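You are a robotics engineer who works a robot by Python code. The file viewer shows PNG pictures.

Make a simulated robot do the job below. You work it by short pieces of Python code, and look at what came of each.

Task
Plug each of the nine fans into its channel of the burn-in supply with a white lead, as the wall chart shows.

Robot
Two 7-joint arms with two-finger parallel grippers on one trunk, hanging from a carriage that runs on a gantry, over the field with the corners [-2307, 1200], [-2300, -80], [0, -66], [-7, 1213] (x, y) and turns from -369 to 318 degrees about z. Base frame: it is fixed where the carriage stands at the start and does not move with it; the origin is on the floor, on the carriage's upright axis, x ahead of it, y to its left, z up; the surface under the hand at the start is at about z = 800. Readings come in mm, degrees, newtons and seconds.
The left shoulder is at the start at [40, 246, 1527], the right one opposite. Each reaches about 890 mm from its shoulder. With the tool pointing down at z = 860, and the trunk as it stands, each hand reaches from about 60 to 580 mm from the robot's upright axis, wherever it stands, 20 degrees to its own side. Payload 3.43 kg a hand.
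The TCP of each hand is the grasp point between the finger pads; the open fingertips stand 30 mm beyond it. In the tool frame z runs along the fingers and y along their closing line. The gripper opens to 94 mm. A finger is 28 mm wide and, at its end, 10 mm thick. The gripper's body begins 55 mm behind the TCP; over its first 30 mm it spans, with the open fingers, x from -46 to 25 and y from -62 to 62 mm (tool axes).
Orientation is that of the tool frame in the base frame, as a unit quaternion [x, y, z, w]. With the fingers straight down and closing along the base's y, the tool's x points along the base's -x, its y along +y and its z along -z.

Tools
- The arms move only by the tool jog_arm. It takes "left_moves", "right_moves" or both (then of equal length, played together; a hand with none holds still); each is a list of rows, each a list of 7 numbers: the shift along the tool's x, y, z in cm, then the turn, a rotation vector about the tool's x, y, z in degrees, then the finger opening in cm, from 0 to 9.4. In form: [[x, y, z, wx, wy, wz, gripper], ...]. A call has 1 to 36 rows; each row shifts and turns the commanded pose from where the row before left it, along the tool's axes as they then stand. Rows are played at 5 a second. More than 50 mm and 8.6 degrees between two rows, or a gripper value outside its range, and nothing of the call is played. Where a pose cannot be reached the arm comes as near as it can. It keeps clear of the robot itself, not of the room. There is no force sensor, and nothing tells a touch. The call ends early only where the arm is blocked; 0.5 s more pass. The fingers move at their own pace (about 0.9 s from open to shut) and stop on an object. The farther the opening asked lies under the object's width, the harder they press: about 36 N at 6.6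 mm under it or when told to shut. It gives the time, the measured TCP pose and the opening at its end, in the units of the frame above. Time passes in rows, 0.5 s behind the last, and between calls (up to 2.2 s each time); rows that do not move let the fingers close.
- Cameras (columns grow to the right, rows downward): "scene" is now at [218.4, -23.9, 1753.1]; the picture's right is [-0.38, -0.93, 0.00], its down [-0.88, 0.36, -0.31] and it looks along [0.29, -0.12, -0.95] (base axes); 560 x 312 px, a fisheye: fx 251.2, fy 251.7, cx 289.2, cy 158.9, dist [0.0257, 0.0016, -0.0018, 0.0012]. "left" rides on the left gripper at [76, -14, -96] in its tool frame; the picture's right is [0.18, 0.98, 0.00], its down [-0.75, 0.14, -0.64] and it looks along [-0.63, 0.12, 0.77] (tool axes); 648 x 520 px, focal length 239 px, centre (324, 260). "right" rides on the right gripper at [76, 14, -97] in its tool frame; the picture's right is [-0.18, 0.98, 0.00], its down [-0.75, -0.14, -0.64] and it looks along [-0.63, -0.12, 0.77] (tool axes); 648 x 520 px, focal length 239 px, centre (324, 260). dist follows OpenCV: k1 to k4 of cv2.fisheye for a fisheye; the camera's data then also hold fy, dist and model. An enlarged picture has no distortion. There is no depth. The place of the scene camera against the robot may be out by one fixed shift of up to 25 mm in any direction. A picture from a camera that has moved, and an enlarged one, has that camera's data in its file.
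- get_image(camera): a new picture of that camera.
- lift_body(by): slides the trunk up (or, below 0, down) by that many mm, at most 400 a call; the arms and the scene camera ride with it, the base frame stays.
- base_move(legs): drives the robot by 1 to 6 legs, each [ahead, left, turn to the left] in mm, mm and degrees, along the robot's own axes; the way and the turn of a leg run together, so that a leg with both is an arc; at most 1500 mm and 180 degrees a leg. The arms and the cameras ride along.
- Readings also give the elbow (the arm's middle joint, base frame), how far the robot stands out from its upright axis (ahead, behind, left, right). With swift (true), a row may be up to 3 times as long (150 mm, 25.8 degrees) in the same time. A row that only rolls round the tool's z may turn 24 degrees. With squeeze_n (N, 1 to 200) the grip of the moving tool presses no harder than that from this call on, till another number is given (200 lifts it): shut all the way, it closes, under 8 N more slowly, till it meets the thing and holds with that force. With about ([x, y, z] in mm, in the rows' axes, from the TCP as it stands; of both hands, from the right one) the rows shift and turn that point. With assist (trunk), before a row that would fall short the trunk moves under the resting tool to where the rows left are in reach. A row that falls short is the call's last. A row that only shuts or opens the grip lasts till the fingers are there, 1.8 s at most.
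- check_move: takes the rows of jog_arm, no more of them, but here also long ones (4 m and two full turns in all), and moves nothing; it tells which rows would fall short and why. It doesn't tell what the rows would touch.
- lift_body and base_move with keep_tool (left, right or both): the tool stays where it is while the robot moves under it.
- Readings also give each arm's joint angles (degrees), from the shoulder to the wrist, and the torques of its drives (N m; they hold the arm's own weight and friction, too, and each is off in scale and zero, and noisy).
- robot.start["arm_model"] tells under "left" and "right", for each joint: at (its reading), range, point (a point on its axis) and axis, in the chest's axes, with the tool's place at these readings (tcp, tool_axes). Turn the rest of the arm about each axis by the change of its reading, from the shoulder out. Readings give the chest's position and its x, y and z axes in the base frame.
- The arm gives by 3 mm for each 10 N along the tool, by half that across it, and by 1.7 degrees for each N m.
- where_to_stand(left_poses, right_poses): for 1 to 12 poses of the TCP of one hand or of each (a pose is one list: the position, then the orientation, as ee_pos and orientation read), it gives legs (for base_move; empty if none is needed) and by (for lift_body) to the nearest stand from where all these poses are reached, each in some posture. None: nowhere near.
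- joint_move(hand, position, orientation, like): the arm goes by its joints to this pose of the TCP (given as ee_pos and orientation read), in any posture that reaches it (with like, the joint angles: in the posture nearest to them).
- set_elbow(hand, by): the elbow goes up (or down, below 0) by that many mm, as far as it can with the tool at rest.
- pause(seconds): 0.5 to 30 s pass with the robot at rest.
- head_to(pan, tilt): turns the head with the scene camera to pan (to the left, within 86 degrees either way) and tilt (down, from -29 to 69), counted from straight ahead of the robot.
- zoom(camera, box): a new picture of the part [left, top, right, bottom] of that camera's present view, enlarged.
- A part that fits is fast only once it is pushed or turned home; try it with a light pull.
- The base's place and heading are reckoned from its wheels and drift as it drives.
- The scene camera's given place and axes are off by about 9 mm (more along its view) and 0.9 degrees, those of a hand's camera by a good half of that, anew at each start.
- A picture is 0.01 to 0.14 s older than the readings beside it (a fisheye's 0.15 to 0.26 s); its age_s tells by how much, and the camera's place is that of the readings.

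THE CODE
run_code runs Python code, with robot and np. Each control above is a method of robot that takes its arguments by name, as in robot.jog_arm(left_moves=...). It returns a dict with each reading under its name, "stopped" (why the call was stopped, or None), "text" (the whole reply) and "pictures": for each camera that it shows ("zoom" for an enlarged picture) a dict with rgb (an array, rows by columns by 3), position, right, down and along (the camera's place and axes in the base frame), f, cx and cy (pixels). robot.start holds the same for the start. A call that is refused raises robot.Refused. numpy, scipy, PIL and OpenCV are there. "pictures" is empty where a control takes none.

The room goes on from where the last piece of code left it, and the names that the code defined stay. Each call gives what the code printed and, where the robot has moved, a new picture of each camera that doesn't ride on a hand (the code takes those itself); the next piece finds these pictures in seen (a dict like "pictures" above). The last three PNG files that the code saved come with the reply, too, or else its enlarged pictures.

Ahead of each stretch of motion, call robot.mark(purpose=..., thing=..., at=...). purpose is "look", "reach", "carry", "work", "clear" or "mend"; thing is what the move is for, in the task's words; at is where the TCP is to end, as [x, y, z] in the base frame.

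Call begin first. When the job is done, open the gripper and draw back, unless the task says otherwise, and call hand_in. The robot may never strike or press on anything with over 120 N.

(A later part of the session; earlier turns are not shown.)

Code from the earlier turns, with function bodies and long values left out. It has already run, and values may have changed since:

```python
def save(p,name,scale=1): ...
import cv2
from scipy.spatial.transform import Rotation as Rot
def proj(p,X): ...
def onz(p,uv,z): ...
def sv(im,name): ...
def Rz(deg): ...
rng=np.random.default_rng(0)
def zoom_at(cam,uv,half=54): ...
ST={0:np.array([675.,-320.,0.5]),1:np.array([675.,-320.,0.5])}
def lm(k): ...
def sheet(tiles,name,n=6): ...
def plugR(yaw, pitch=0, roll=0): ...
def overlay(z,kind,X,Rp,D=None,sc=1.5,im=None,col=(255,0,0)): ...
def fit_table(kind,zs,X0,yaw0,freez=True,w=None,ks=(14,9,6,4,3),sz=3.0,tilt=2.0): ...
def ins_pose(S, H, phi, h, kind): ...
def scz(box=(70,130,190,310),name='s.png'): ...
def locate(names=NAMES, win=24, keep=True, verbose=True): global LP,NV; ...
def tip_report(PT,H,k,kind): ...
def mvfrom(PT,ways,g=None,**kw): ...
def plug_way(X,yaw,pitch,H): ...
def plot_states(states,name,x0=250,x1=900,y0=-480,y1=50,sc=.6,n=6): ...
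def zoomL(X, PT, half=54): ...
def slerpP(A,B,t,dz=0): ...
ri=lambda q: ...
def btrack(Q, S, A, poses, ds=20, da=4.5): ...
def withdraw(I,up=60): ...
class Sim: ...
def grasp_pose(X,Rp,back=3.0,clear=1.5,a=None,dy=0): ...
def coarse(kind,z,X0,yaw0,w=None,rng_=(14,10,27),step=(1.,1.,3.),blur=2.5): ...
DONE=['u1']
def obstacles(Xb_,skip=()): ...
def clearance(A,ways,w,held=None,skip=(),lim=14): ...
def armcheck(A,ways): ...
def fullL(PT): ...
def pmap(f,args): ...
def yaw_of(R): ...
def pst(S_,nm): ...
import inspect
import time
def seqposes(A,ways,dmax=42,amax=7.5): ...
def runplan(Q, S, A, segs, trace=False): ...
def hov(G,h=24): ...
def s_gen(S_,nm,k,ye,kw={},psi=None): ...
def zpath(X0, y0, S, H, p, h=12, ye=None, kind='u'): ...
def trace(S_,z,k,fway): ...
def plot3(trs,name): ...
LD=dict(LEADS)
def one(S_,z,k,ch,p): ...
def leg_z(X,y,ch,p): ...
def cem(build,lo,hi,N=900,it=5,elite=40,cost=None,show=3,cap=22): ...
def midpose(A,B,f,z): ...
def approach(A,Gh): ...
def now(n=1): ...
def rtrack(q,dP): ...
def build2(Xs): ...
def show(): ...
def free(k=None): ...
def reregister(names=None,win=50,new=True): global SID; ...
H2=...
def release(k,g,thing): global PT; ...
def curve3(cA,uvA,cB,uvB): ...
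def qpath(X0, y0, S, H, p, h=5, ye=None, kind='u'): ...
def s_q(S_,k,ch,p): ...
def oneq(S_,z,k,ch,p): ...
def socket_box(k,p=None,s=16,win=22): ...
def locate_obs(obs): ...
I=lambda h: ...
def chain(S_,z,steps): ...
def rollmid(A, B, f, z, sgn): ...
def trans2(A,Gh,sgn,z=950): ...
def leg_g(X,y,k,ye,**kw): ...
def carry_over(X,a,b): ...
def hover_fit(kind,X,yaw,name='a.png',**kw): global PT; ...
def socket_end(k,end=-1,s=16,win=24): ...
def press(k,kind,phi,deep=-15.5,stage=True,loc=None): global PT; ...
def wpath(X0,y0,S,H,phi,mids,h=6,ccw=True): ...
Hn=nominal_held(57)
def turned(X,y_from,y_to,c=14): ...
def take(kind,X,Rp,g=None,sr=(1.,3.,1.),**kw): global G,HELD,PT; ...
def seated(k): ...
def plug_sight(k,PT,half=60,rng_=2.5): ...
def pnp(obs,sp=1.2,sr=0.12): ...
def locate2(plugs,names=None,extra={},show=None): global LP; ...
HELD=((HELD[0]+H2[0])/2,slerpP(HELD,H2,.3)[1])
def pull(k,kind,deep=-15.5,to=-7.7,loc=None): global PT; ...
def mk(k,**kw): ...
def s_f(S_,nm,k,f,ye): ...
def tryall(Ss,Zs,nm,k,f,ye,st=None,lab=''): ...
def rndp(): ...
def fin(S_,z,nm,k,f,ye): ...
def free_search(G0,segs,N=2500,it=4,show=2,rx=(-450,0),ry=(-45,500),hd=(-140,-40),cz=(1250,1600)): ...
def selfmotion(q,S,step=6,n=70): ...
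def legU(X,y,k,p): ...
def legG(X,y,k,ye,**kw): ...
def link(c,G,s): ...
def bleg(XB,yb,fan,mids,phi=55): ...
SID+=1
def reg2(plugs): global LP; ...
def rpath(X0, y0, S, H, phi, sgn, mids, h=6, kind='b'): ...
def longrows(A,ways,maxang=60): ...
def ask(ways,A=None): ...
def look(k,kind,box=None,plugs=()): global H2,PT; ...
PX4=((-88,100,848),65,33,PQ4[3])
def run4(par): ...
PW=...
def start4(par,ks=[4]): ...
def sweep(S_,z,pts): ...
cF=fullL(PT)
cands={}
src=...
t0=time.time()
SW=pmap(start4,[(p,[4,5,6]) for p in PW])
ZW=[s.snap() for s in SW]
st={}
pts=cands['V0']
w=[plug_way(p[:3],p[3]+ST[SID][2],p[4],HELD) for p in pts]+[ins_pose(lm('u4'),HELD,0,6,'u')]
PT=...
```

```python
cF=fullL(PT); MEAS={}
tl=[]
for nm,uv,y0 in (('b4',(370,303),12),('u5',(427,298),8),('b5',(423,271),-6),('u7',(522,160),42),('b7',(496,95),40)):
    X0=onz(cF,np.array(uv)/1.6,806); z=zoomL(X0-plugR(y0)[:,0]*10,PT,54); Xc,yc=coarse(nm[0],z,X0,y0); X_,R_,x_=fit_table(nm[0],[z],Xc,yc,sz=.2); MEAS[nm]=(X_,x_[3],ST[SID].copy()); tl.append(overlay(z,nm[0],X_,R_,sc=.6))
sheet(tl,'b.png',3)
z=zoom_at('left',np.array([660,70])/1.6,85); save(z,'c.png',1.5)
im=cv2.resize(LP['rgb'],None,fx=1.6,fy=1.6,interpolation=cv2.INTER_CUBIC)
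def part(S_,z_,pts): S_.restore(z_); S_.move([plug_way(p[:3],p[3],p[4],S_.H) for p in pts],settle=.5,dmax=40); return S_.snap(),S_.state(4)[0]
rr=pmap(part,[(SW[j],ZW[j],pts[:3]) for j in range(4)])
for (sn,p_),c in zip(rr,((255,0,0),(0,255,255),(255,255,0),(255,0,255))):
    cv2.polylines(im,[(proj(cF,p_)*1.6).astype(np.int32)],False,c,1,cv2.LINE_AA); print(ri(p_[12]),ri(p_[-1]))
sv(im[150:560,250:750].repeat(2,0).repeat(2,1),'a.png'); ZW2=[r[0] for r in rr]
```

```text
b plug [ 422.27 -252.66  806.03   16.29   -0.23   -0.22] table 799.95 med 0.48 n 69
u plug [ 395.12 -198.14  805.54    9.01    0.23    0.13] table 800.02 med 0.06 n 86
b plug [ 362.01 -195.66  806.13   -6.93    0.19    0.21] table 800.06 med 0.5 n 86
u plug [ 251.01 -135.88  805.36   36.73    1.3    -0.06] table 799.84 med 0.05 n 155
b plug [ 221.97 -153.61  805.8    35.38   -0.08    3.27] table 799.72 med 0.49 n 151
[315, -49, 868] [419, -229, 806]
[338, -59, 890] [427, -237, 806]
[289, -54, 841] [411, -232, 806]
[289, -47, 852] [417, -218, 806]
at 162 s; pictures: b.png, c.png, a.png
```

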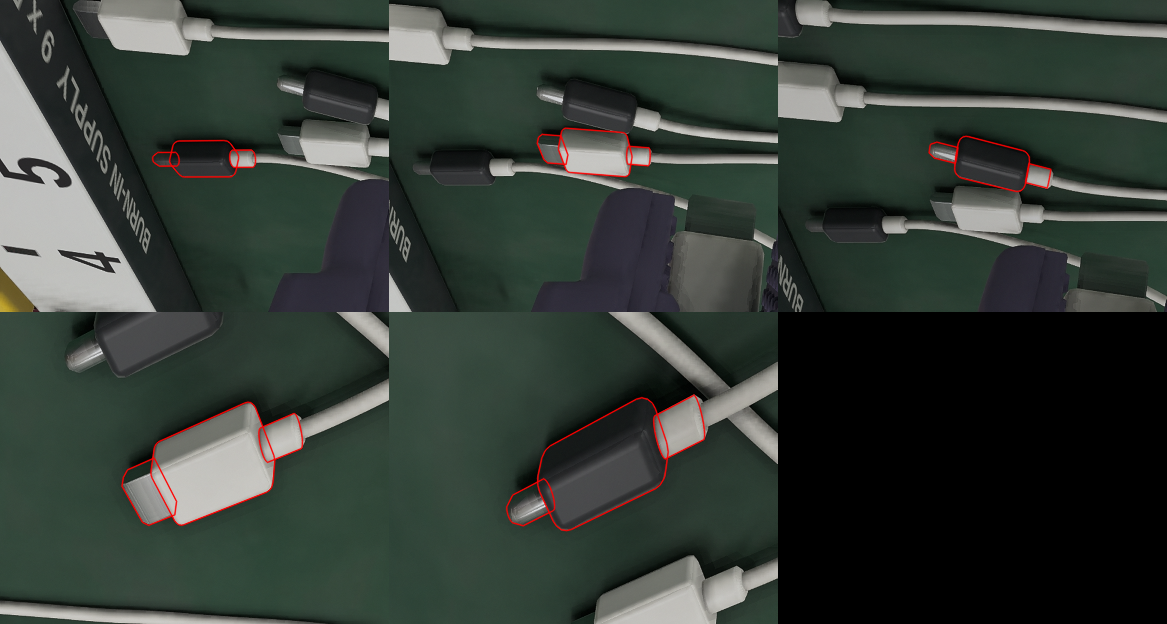

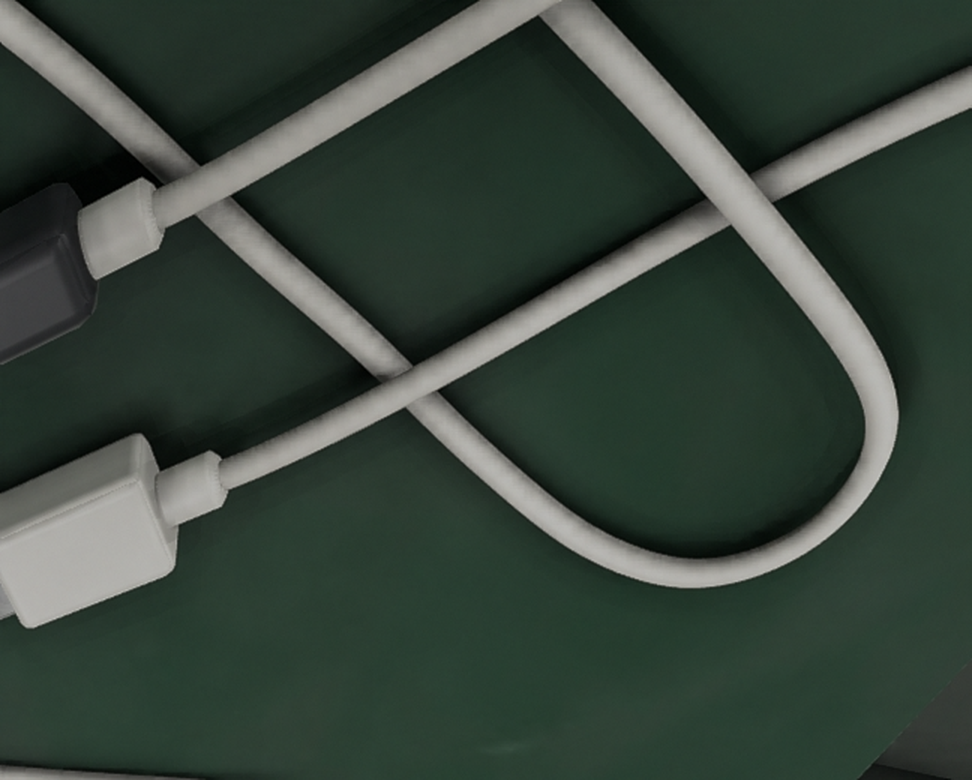

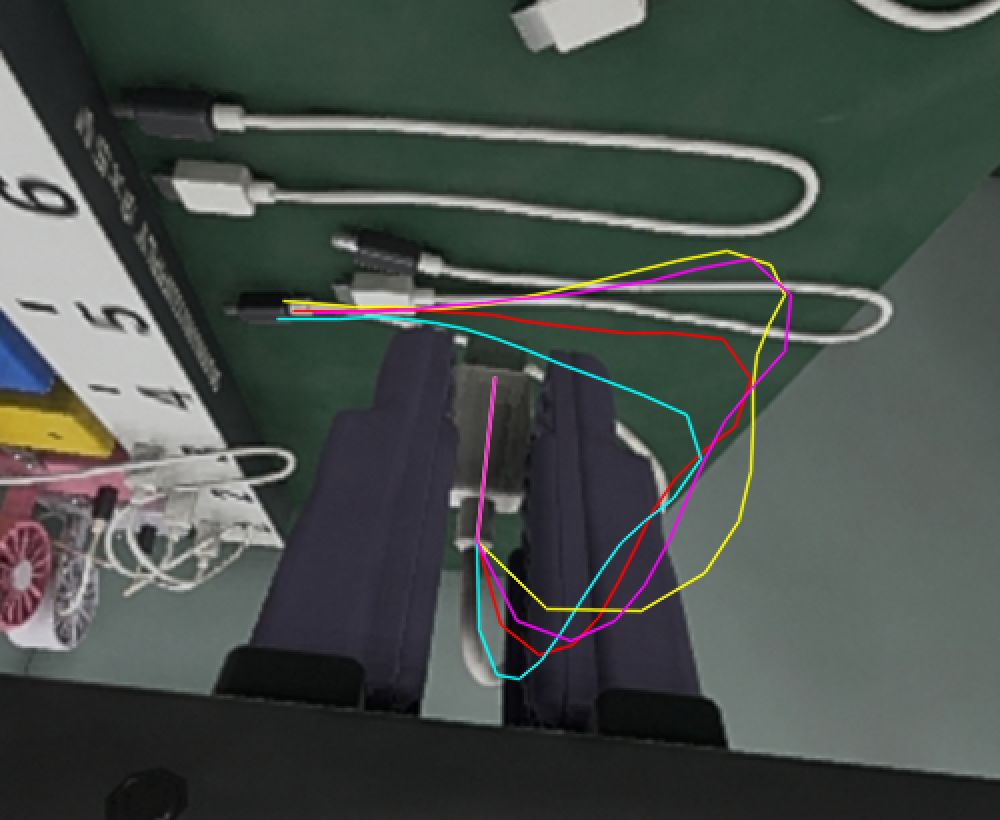

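```python
LD[5]=((396.6,-196.7),9,(363.5,-194.3),-7); obsuv=np.array([(405,303),(440,310),(480,320),(518,336),(560,364),(578,385),(582,405),(487,430),(486,470),(497,488)])/1.6
def run4b(par):
    S_=Sim([4],leads=LD,**par); S_.take('u4'); X0,R0=S_.plug('u4'); S_.move(qpath(X0,yaw_of(R0),lm('u4'),S_.H,PX4,h=6),settle=.4); a=pst(S_,'b4'); S_.move([plug_way(p[:3],p[3],p[4],S_.H) for p in pts[:3]],settle=.5,dmax=42)
    p_=S_.state(4)[0]; d=np.vstack([p_[:-1]+(p_[1:]-p_[:-1])*t for t in np.linspace(0,1,8)]); uv=np.nan_to_num(proj(cF,d),nan=1e4)
    return S_,a,pst(S_,'b4'),np.linalg.norm(obsuv[:,None]-uv[None],axis=2).min(1).mean(),ri(p_[12])
t0=time.time(); grid=[dict(EI=e*1e-4,mu=.9,mp=mp,rho=rho,tw=tw) for e in (1.6,2.4,3.5) for mp,rho in ((.012,.018),(.025,.018),(.025,.035)) for tw in (.15,.6,2)]
G4=pmap(run4b,[(p,) for p in grid])
for p,r in zip(grid,G4): print(round(p['EI']*1e4,1),p['mp'],p['rho'],p['tw'],'|',r[1],'|',r[2],round(r[3],1),r[4])
print(time.time()-t0)
```

```text
1.6 0.012 0.018 0.15 | b4 [464, -237, 806] y61 p0 r0 | b4 [460, -236, 806] y38 p0 r0 5.8 [341, -78, 884]
1.6 0.012 0.018 0.6 | b4 [461, -233, 806] y85 p0 r0 | b4 [464, -238, 806] y49 p7 r0 6.3 [346, -83, 886]
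1.6 0.012 0.018 2 | b4 [452, -250, 806] y68 p0 r90 | b4 [453, -250, 806] y50 p6 r90 12.3 [314, -81, 850]
1.6 0.025 0.018 0.15 | b4 [444, -249, 806] y0 p0 r0 | b4 [444, -251, 806] y16 p0 r0 4.3 [353, -79, 891]
1.6 0.025 0.018 0.6 | b4 [449, -248, 806] y17 p0 r0 | b4 [447, -249, 806] y34 p0 r0 5.3 [345, -79, 882]
1.6 0.025 0.018 2 | b4 [437, -254, 806] y30 p0 r90 | b4 [436, -253, 806] y43 p0 r90 15.3 [303, -77, 845]
1.6 0.025 0.035 0.15 | b4 [449, -248, 806] y6 p0 r0 | b4 [448, -251, 806] y8 p0 r0 10.1 [330, -84, 858]
1.6 0.025 0.035 0.6 | b4 [445, -249, 806] y2 p0 r0 | b4 [445, -251, 806] y29 p0 r0 11.5 [318, -80, 852]
1.6 0.025 0.035 2 | b4 [454, -246, 806] y28 p0 r0 | b4 [442, -252, 806] y38 p0 r90 15.7 [288, -86, 827]
2.4 0.012 0.018 0.15 | b4 [465, -236, 805] y65 p29 r0 | b4 [457, -234, 806] y40 p21 r0 14.4 [369, -83, 930]
2.4 0.012 0.018 0.6 | b4 [457, -255, 802] y88 p71 r179 | b4 [456, -248, 805] y44 p30 r90 22.1 [392, -108, 948]
2.4 0.012 0.018 2 | b4 [452, -258, 801] y30 p81 r90 | b4 [421, -204, 806] y40 p32 r96 10.0 [373, -55, 946]
2.4 0.025 0.018 0.15 | b4 [455, -251, 801] y27 p84 r0 | b4 [449, -247, 806] y32 p4 r0 7.9 [361, -84, 907]
2.4 0.025 0.018 0.6 | b4 [449, -264, 801] y-4 p84 r89 | b4 [448, -258, 806] y38 p19 r90 19.1 [388, -105, 932]
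2.4 0.025 0.018 2 | b4 [443, -257, 805] y55 p26 r90 | b4 [438, -259, 807] y36 p25 r113 22.8 [402, -127, 954]
2.4 0.025 0.035 0.15 | b4 [461, -242, 806] y40 p0 r0 | b4 [459, -246, 806] y36 p0 r0 7.8 [334, -83, 872]
2.4 0.025 0.035 0.6 | b4 [462, -235, 806] y57 p0 r0 | b4 [462, -240, 806] y44 p0 r0 8.0 [337, -82, 871]
2.4 0.025 0.035 2 | b4 [452, -250, 806] y55 p0 r90 | b4 [451, -250, 806] y50 p0 r90 14.9 [299, -88, 836]
3.5 0.012 0.018 0.15 | b4 [461, -250, 801] y47 p82 r89 | b4 [371, -177, 803] y13 p70 r-156 23.3 [397, -115, 1016]
3.5 0.012 0.018 0.6 | b4 [448, -253, 801] y36 p82 r90 | b4 [427, -221, 803] y58 p58 r179 23.5 [397, -179, 1011]
3.5 0.012 0.018 2 | b4 [441, -252, 800] y3 p85 r89 | b4 [410, -177, 803] y77 p69 r-138 24.6 [390, -205, 1013]
3.5 0.025 0.018 0.15 | b4 [457, -249, 801] y45 p77 r0 | b4 [449, -242, 805] y32 p33 r0 22.2 [387, -106, 961]
3.5 0.025 0.018 0.6 | b4 [440, -250, 800] y10 p89 r123 | b4 [434, -251, 804] y49 p50 r-179 26.9 [393, -201, 1005]
3.5 0.025 0.018 2 | b4 [441, -258, 800] y31 p85 r89 | b4 [418, -266, 804] y72 p44 r-90 29.9 [289, -302, 965]
3.5 0.025 0.035 0.15 | b4 [465, -236, 806] y73 p0 r0 | b4 [459, -234, 806] y41 p1 r0 4.4 [345, -77, 891]
3.5 0.025 0.035 0.6 | b4 [460, -239, 808] y91 p0 r41 | b4 [459, -249, 806] y46 p16 r90 14.3 [378, -93, 916]
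3.5 0.025 0.035 2 | b4 [451, -251, 806] y69 p0 r90 | b4 [444, -243, 807] y47 p9 r100 10.2 [329, -67, 869]
66.37340188026428
at 162 s; pictures: none, as the robot has not moved
```

```python
src2=src.replace('def _init2(s,ks,','def _init2(s,ks,big=0,').replace("hand='<body name=\"h\" mocap=\"true\" pos=\"0 0 2\">","hand='<body name=\"h\" mocap=\"true\" pos=\"0 0 2\">'+('<geom type=\"box\" size=\".032 .075 .04\" pos=\"0 0 -.09\"/><geom type=\"box\" size=\".04 .02 .012\" pos=\".05 -.008 -.115\"/><geom type=\"box\" size=\".015 .03 .02\" pos=\"0 0 -.04\" />' if big else '')+'")
exec(src2); Sim.__init__=_init2
PW=[dict(EI=1.6e-4,mu=.9,mp=.02,tw=.3),dict(EI=2e-4,mu=.9,mp=.025,tw=.3,big=1),dict(EI=2.2e-4,mu=.9,mp=.025,rho=.022,tw=.15),dict(EI=1.7e-4,mu=.9,mp=.02,tw=.7,big=1)]
LD[4]=((455,-254),5,(423.5,-251.5),3)
def start4(par,ks):
    S_=Sim(ks,leads=LD,**par); S_.take('u4'); X0,R0=S_.plug('u4'); S_.move([plug_way(X0+[0,0,25],5,5,S_.H),plug_way((440,-220,880),-30,45,S_.H),plug_way((350,-135,930),-90,90,S_.H),plug_way(pts[2][:3],-90,90,S_.H)],settle=.5); return S_
t0=time.time(); SW=pmap(start4,[(p,[4,5,6]) for p in PW]); ZW=[s.snap() for s in SW]; print([(pst(s,'b4'),ri(s.state(4)[0][12])) for s in SW]); st={}
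for lab,p2 in {'V0':pts[3:],'far':[(170,-200,915,-90,90),(200,-300,885,-90,90),(320,-320,872,-90,90),(430,-318,866,-90,90)],'lean':[(190,-210,915,-90,95),(230,-305,895,-90,105),(340,-320,890,-90,105),(435,-318,870,-90,95)]}.items():
    r=pmap(sweep,[(SW[j],ZW[j],p2) for j in range(4)]); print(lab,[a for a,b in r],[ri(b[0][0][12]) for a,b in r])
    for j in range(4): st[lab+' %d'%j]=r[j][1]
print(time.time()-t0); plot_states(st,'a.png',x0=150,x1=750,n=4,y1=30)
```

```text
[('b4 [423, -251, 806] y12 p0 r0', [355, -69, 893]), ('b4 [423, -250, 806] y13 p2 r0', [361, -72, 901]), ('b4 [423, -251, 806] y12 p0 r0', [359, -73, 898]), ('b4 [422, -248, 806] y40 p2 r0', [344, -72, 883])]
V0 [[422, -253, -4, 0], [421, -249, 54, 0], [423, -252, 4, 0], [419, -248, 59, 0]] [[522, -150, 917], [344, -188, 952], [484, -144, 931], [337, -195, 951]]
far [[421, -248, 57, 0], [420, -246, 60, 0], [422, -249, 56, 0], [419, -246, 69, 0]] [[296, -261, 929], [340, -191, 950], [301, -247, 930], [303, -270, 929]]
lean [[421, -248, 64, 0], [420, -247, 68, 0], [422, -251, 67, 0], [419, -247, 72, 0]] [[295, -269, 929], [339, -192, 948], [298, -258, 932], [303, -275, 928]]
39.700303077697754
at 162 s; pictures: a.png
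```

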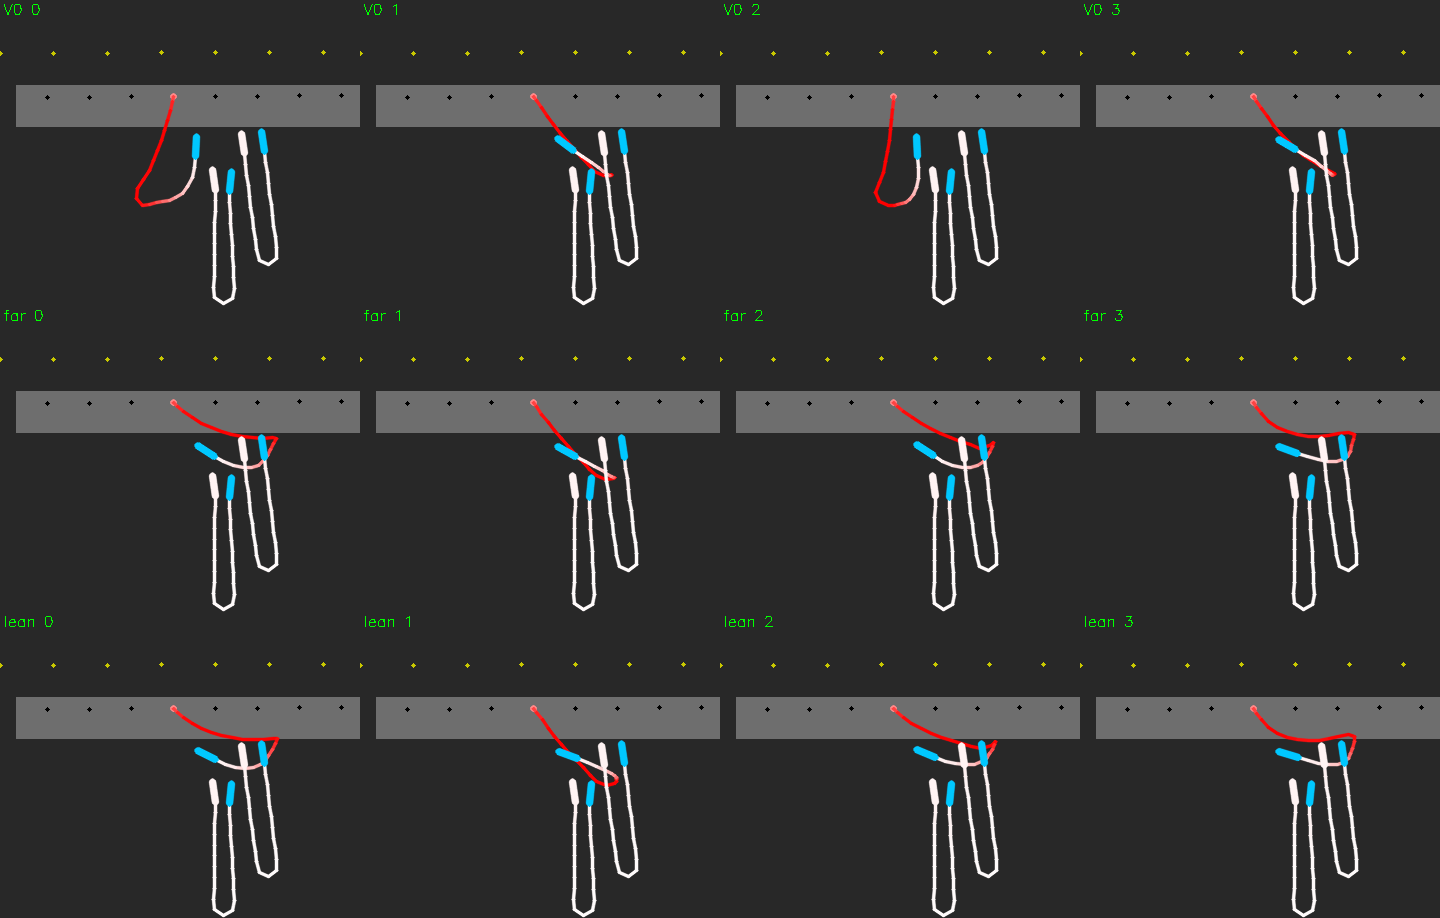

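```python
p2=[(178,-205,915,-90,90),(200,-300,885,-90,92),(320,-320,874,-90,92),(430,-318,866,-90,90)]
w=[plug_way(p[:3],p[3]+ST[SID][2],p[4],HELD) for p in p2]+[ins_pose(lm('u4'),HELD,0,6,'u')]; print(armcheck(PT,w),clearance(PT,w,15,HELD,lim=25))
robot.mark(purpose='carry',thing='flat plug of the fourth lead to channel 4',at=w[-1][0].round(1).tolist())
if mvfrom(PT,w,dmax=36): look('u4','u',(50,200,170,312),['blue']); print((PT[0]-w[-1][0]).round(1))
```

```text
margin 4 step 3 end [-1, 37, 17, 75, -19, -78, 95] {('plug', 'strip'): (5.9, 0.98), ('finger', 'strip'): (18.0, 0.98)}
t 164.8 stop None read [438.7, -315.1, 892.3] grip 14.8 q [0, 37, 17, 75, -19, -78, 95] chest 1374.8
blue score 3.88; used ['u4', 'u5', 'yellow', 'blue'] view corr [-1.4   0.16 -1.42  0.03  0.08 -0.03] max res 3.1
held shift(d,w,u) [ 0.19 -0.03 -0.4 ] turn [-1.51  1.97 -0.75] sd [0.16 0.03 0.27 0.57 0.3  0.27] med 0.15 n 89 X [-1.53 -0.22 44.1 ] tilt 59.7
tip - socket [0.79 0.85 7.08] axis [-0.1  0.2] yaw of width 0.0
tip - socket [1.5 1.  6.9] axis [1.9 0.9] yaw of width 1.6
[0.9 0.7 1.1]
at 165 s; pictures: scene, a.png, l0.png, s.png
```

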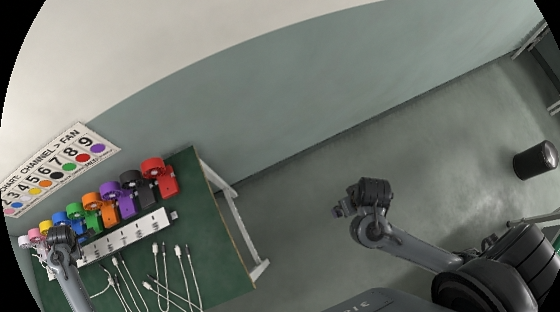

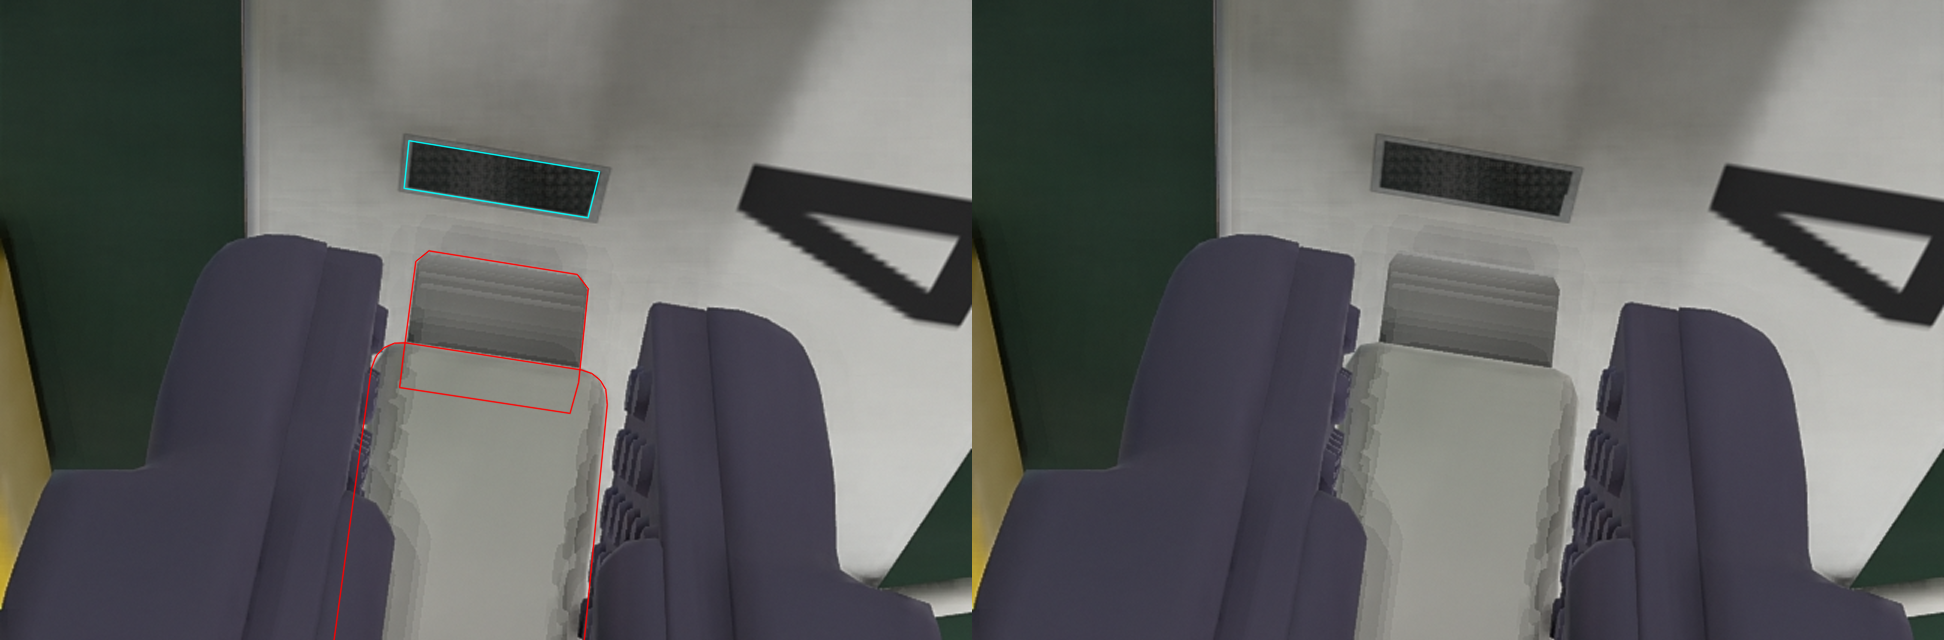

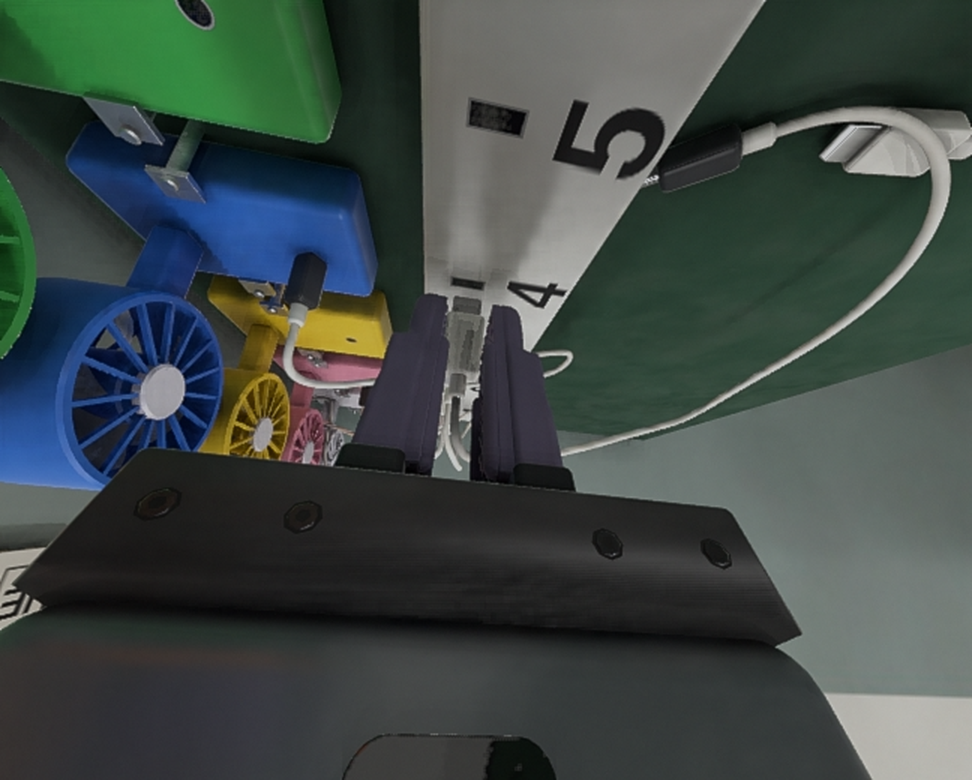

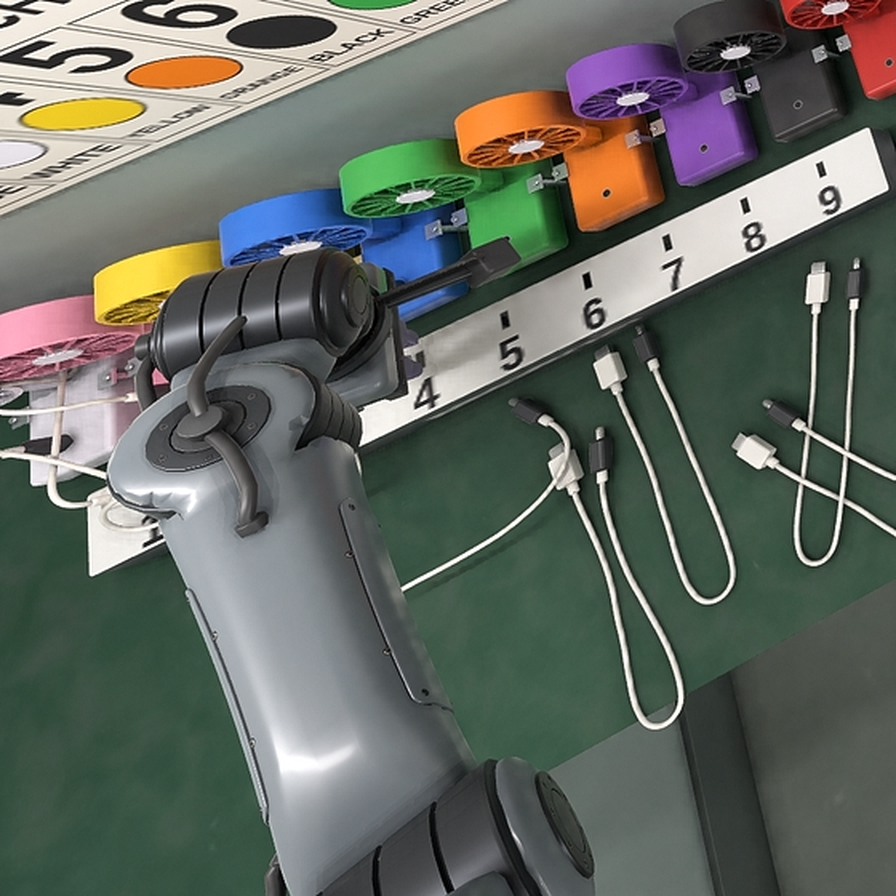

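```python
PT=locate(free(),keep=False); HELD=((HELD[0]+H2[0])/2,slerpP(HELD,H2,.3)[1]); tip_report(PT,HELD,'u4','u'); e=press('u4','u',0)
```

```text
seen ['u4', 'u5', 'yellow'] view corr [-1.4   0.19 -1.46  0.02  0.06  0.02] max res 0.1
tip - socket [0.97 0.79 7.15] axis [0.5 0.4] yaw of width 0.5
t 166.3 stop None read [438.2, -316.9, 882.5] grip 14.8 q [-1, 37, 16, 74, -18, -76, 95] chest 1374.9
seen ['u5', 'yellow', 'green'] view corr [-0.83  0.66 -1.68 -0.09 -0.02  0.08] max res 0.3
tip - socket [ 0.49 -0.21 -3.72] axis [ 0.3 -0.3] yaw of width 0.2
t 167.1 stop None read [437.0, -316.8, 877.0] grip 14.8 q [0, 37, 14, 73, -17, -75, 95] chest 1375.0
[6.77, 10.19, 5.21, 1.83, 0.26, 1.65, -0.09]
seen ['u5', 'yellow', 'green'] view corr [-0.56  0.41 -2.16 -0.06  0.02 -0.01] max res 0.2
tip - socket [ 0.43 -0.29 -9.11] axis [ 0.6 -0.3] yaw of width 0.3
at 167 s; pictures: scene, a.png
```

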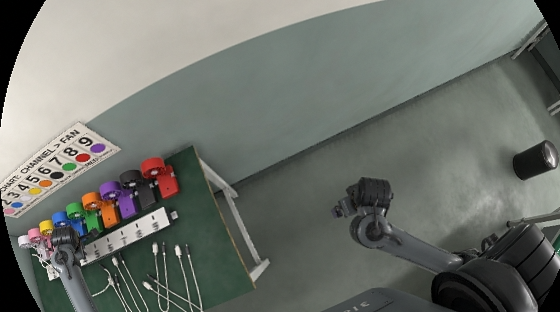

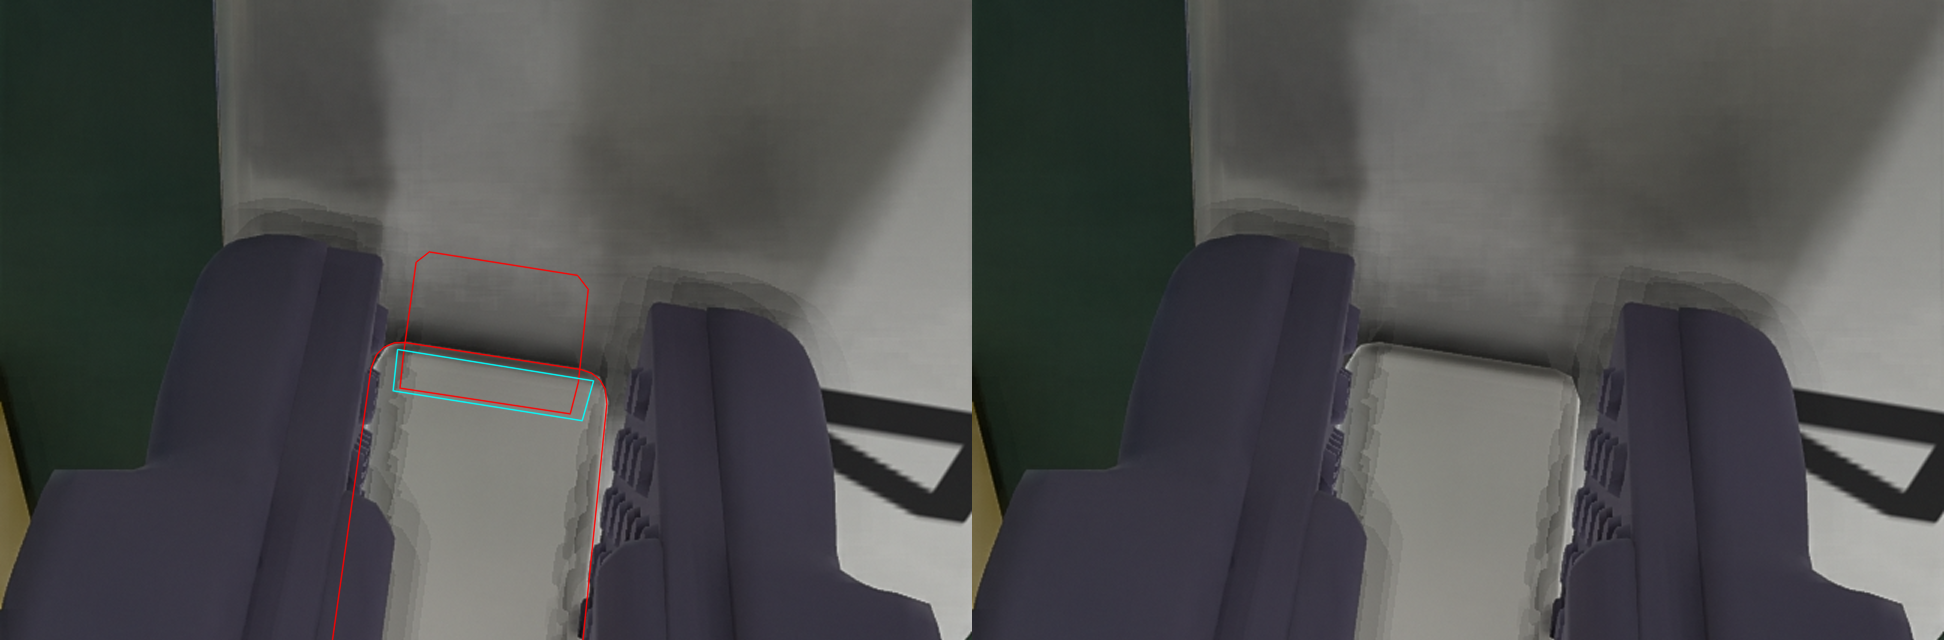

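```python
e=pull('u4','u'); save(LP,'l0.png',1.5)
z=zoomL([413,-243,806],PT,60); Xc,yc=coarse('b',z,(422,-252),42); XB,RB,xB=fit_table('b',[z],Xc,yc,sz=1,tilt=9); sv(overlay(z,'b',XB,RB),'b.png')
```

```text
t 167.7 stop None read [437.2, -316.6, 877.2] grip 14.8 torq [9.84, 14.22, 8.74, 4.96, 0.71, 0.21, -0.15]
rose 0.2
seen ['u5', 'yellow', 'green'] view corr [-0.16  0.52 -1.44  0.   -0.02  0.03] max res 0.1
tip - socket [ 0.36 -0.29 -9.05] axis [ 0.3 -0.3] yaw of width 0.1
b plug [ 419.04 -255.58  807.53   37.34   -3.31    5.9 ] table 801.46 med 0.24 n 217
at 168 s; pictures: scene, a.png, l0.png, b.png
```

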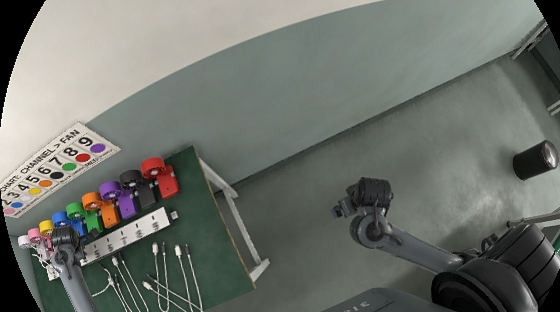

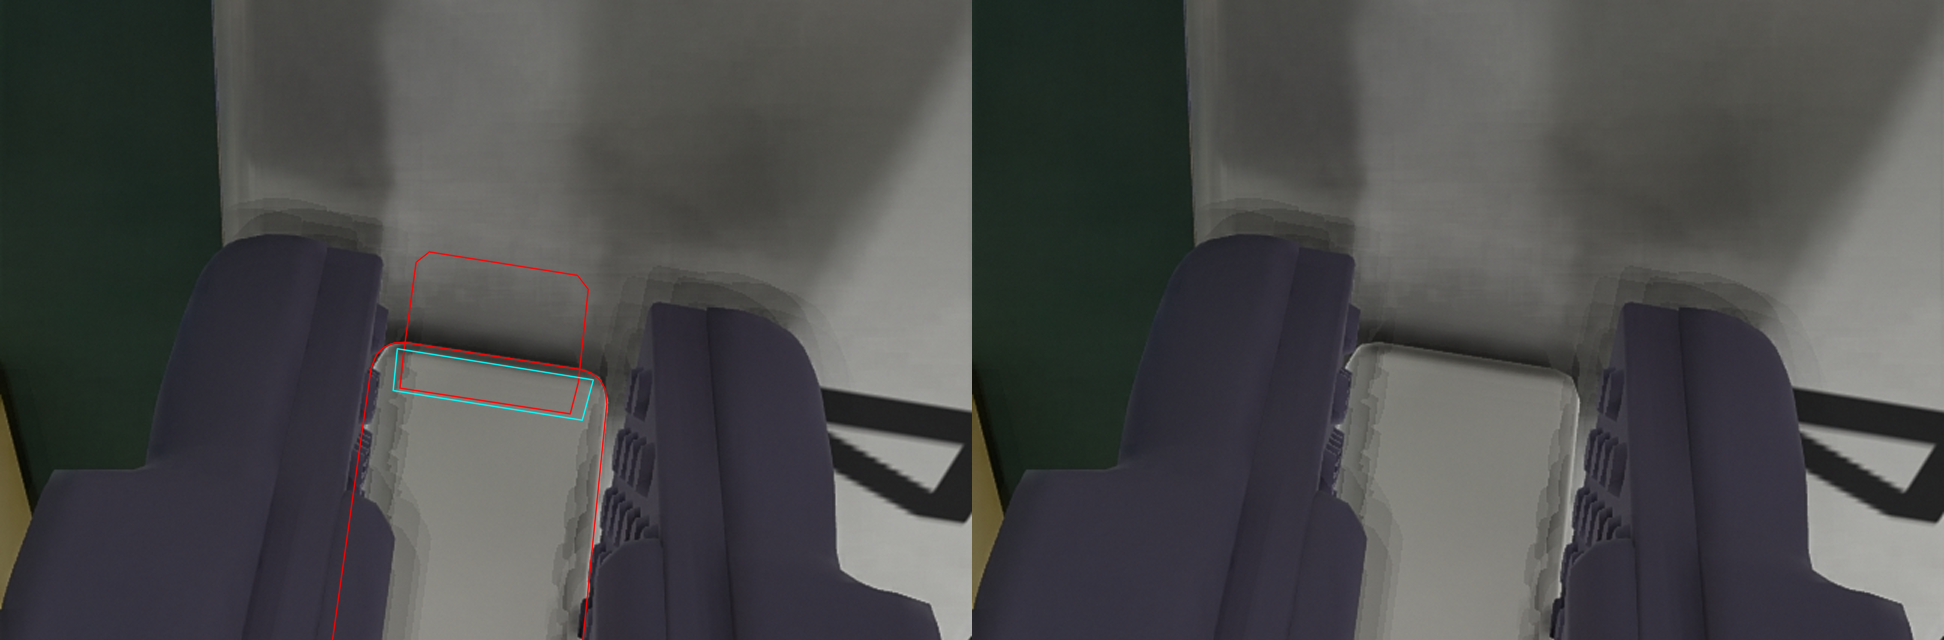

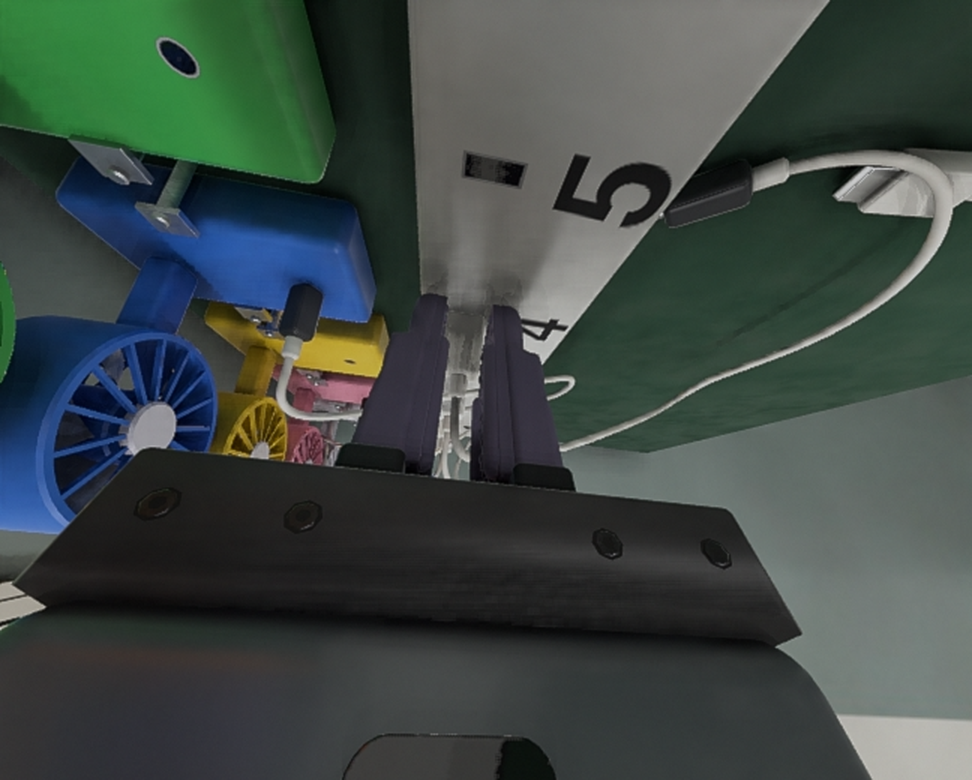

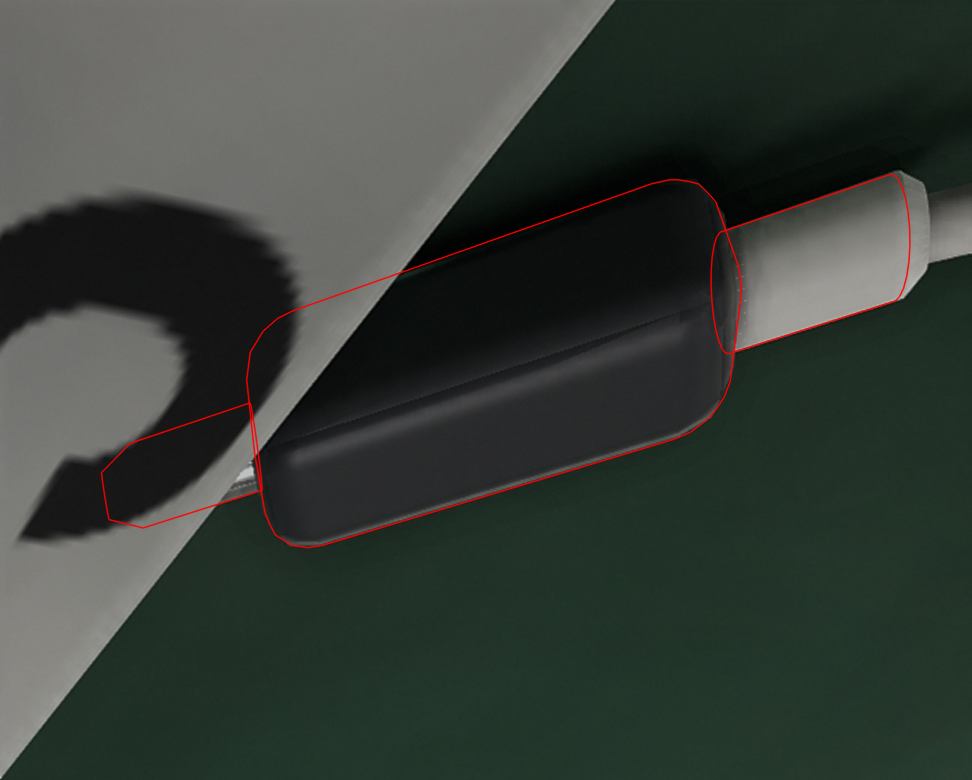

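```python
XB=np.array([421,-254,806.]); yb=40; GB=grasp_pose(XB,plugR(yb),a=57); W1=withdraw(PT,85); DONE.append('u4')
mY=[((480,-235,885),.25,35),((550,-285,908),.7,78),((564,-360,878),.97,90)]
es=np.array([0,-15,15,30,60,90.])
for s,ccw in ((1,True),(-1,False),(1,False),(-1,True)):
    a2,b2=trans2(W1,hov(GB),s,z=965); c_=wpath(XB,yb,lm('yellow'),Hn,55,mY,ccw=ccw)+[ins_pose(lm('yellow'),Hn,55,-12,'b')]
    Q_,S_=now(len(es)); m,Q,tr=runplan(Q_,S_,PT,[('p',[W1]),('e',es),('p',a2+b2+[GB]),('p',c_)],True)
    print(s,ccw,ask([W1]+a2+b2+[GB]+c_)[:130],{k:v for k,v in clearance(GB,c_[:-1],11,Hn).items() if v[1]>.05})
    for j in range(len(es)): print('   ',es[j],[int(t[0][j]) for t in tr],ri(tr[2][1][j]),ri(Q[j]))
DONE.remove('u4')
```

```text
1 True every row is in reach {('plug', 'fan'): (6.4, 0.99)}
    0.0 [24, 99, -630, 19] [-26, 11, 33, 88, 1, -18, -152] [46, 32, 92, 28, 23, -36, -79]
    -15.0 [24, -1, -630, 19] [-26, 11, 33, 88, 1, -18, -152] [46, 32, 92, 28, 23, -36, -79]
    15.0 [24, -1, -630, 19] [-26, 11, 33, 88, 1, -18, -152] [46, 32, 92, 28, 23, -36, -79]
    30.0 [24, -1, -630, 19] [-26, 11, 33, 88, 1, -18, -152] [46, 32, 92, 28, 23, -36, -79]
    60.0 [24, -1, -630, 19] [-26, 11, 33, 88, 1, -18, -152] [46, 32, 92, 28, 23, -36, -79]
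    90.0 [24, -1, -630, 19] [-26, 11, 33, 88, 1, -18, -152] [46, 32, 92, 28, 23, -36, -79]
-1 False every row is in reach {('plug', 'fan'): (6.4, 0.99)}
    0.0 [24, 99, 2, -4] [1, -10, 74, 87, -25, -24, 169] [26, 52, -4, 21, -33, -15, 50]
    -15.0 [24, -1, 2, -4] [1, -10, 74, 87, -25, -24, 169] [26, 52, -4, 21, -33, -15, 50]
    15.0 [24, -1, 2, -4] [1, -10, 74, 87, -25, -24, 169] [26, 52, -4, 21, -33, -15, 50]
    30.0 [24, -1, 2, -4] [1, -10, 74, 87, -25, -24, 169] [26, 52, -4, 21, -33, -15, 50]
    60.0 [24, -1, 2, -4] [1, -10, 74, 87, -25, -24, 169] [26, 52, -4, 21, -33, -15, 50]
    90.0 [24, -1, 2, -4] [1, -10, 74, 87, -25, -24, 169] [26, 52, -4, 21, -33, -15, 50]
1 False left hand would fall short: row 9, 10, 11, 12 (row 9: joint 3, 7 at its end (1 is at the shoulder); short by 7.0 mm and 8.0 degree {('plug', 'fan'): (6.4, 0.99)}
    0.0 [24, 99, -630, -11] [-26, 11, 33, 88, 1, -18, -152] [64, 55, -148, 32, 13, 11, -173]
    -15.0 [24, -1, -630, -11] [-26, 11, 33, 88, 1, -18, -152] [64, 55, -148, 32, 13, 11, -173]
    15.0 [24, -1, -630, -11] [-26, 11, 33, 88, 1, -18, -152] [64, 55, -148, 32, 13, 11, -173]
    30.0 [24, -1, -630, -11] [-26, 11, 33, 88, 1, -18, -152] [64, 55, -148, 32, 13, 11, -173]
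    60.0 [24, -1, -630, -11] [-26, 11, 33, 88, 1, -18, -152] [64, 55, -148, 32, 13, 11, -173]
    90.0 [24, -1, -630, -11] [-26, 11, 33, 88, 1, -18, -152] [64, 55, -148, 32, 13, 11, -173]
-1 True left hand would fall short: row 9, 10, 11, 12 (row 9: joint 7 at its end (1 is at the shoulder); short by 13.0 mm and 11.0 degrees {('plug', 'fan'): (6.4, 0.99)}
    0.0 [24, 99, 2, -2] [1, -10, 74, 87, -25, -24, 169] [63, 50, 148, 29, 24, 5, 173]
    -15.0 [24, -1, 2, -2] [1, -10, 74, 87, -25, -24, 169] [63, 50, 148, 29, 24, 5, 173]
    15.0 [24, -1, 2, -2] [1, -10, 74, 87, -25, -24, 169] [63, 50, 148, 29, 24, 5, 173]
    30.0 [24, -1, 2, -2] [1, -10, 74, 87, -25, -24, 169] [63, 50, 148, 29, 24, 5, 173]
    60.0 [24, -1, 2, -2] [1, -10, 74, 87, -25, -24, 169] [63, 50, 148, 29, 24, 5, 173]
    90.0 [24, -1, 2, -2] [1, -10, 74, 87, -25, -24, 169] [63, 50, 148, 29, 24, 5, 173]
at 168 s; pictures: scene
```

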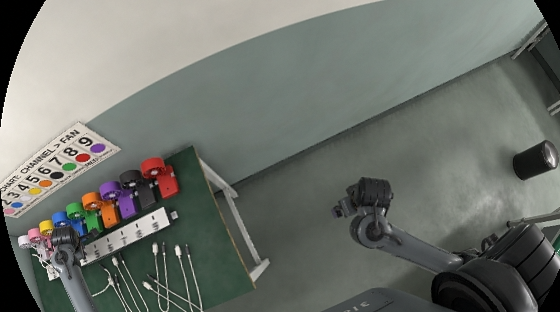

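```python
def rollmid2(A,B,fr,fs,P_,sgn):
    za,zb=A[1][:,2],B[1][:,2]; c=np.cross(za,zb); sw=c/(np.linalg.norm(c)+1e-9)*np.arccos(np.clip(za@zb,-1,1))
    D=(Rot.from_rotvec(sw).as_matrix()@A[1]).T@B[1]; r=np.arctan2(D[1,0],D[0,0])
    if sgn and np.sign(r)!=sgn: r+=sgn*2*np.pi
    return (np.asarray(P_,float),Rot.from_rotvec(sw*fs).as_matrix()@A[1]@Rz(np.degrees(r*fr)))
def trans3(A,Gh,sgn,p):
    # p: swing shares at the two middle points, their offsets and heights
    s1,s2,dx,dy,z1,z2=p; L=lambda f,z,k:np.r_[(A[0]*(1-f)+Gh[0]*f)[:2]+np.array([dx,dy])*k,z]
    return [rollmid2(A,Gh,.33,s1,L(.35,z1,1),sgn),rollmid2(A,Gh,.66,s2,L(.7,z2,.8),sgn),rollmid2(A,Gh,.93,max(.95,min(s2,1.05)),L(.93,Gh[0][2]+38,.1),sgn),Gh]
def opt_transit(A0,W,G,sgn,after,n=40,z=(945,985),Q0=None,top=4):
    out=[]
    for i in range(n):
        s1=rng.uniform(-.1,1.1); p=(s1,rng.uniform(max(s1,.3),1.2),rng.uniform(-50,50),rng.uniform(-10,70),rng.uniform(*z),rng.uniform(z[0]-25,z[1]-20)) if i else (.3,.6,0,0,z[0]+15,z[0]+5)
        w=([W] if W is not None else [])+trans3(W if W is not None else A0,hov(G),sgn,p); Q_,S_=Q0 or now(); m,Q,tr=runplan(Q_,S_,A0,[('p',w+[G])]+[('p',a) for a in after],True)
        out.append((min(m[0],20)-.02*np.hypot(p[2],p[3]),p,[int(t[0][0]) for t in tr],[ri(t[1][0]) for t in tr]))
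    out.sort(key=lambda o:-o[0])
    for o in out[:top]: print(np.round(o[1],2),o[2],o[3])
    return out[0][1]
a2,b2=trans2(W1,hov(GB),1,z=965); Q_,S_=now(); qq,ms,sp=btrack(Q_,S_,PT,seqposes(PT,[W1]+a2+b2)); print([ri(q[0]) for q in qq[::2]])
c_=wpath(XB,yb,lm('yellow'),Hn,55,mY)+[ins_pose(lm('yellow'),Hn,55,-12,'b')]; pT=opt_transit(PT,W1,GB,1,[c_],n=60)
```

```text
[[-2, 35, 21, 82, -21, -83, 94], [-1, 33, 25, 90, -25, -90, 90], [-4, 34, 25, 91, -30, -87, 84], [-7, 35, 26, 93, -36, -84, 78], [-10, 37, 27, 95, -41, -81, 72], [-14, 40, 27, 97, -46, -76, 67], [-18, 44, 26, 99, -49, -71, 62], [-25, 51, 22, 101, -46, -67, 57], [-32, 59, 20, 103, -41, -62, 51], [-41, 66, 18, 105, -34, -58, 44], [-52, 72, 20, 106, -26, -54, 35], [-62, 76, 24, 107, -18, -52, 22], [-67, 79, 24, 107, -8, -53, 9], [-67, 81, 18, 106, 3, -52, -8], [-67, 87, 8, 105, 14, -52, -19], [-67, 102, 1, 102, 23, -53, -18], [-67, 95, 31, 99, 31, -50, -42], [-27, 76, -40, 94, 36, -42, -75]]
[  0.49   1.03  28.79  61.66 963.15 964.24] [-1, -8] [[-33, 60, -23, 86, 35, -32, -97], [23, 46, 24, 25, -28, -29, 26]]
[  0.94   0.98  32.4   61.55 955.27 961.28] [-1, -13] [[-32, 61, -25, 86, 35, -32, -96], [23, 48, 17, 23, -30, -25, 33]]
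[  0.95   1.02  12.19  52.99 956.03 964.85] [-1, -15] [[-32, 61, -25, 86, 35, -32, -96], [23, 48, 16, 23, -30, -25, 33]]
[  0.26   0.47  -1.58   0.95 976.89 924.56] [15, -38] [[-27, 66, -36, 86, 37, -35, -89], [24, 49, 10, 22, -31, -22, 38]]
at 168 s; pictures: none, as the robot has not moved
```

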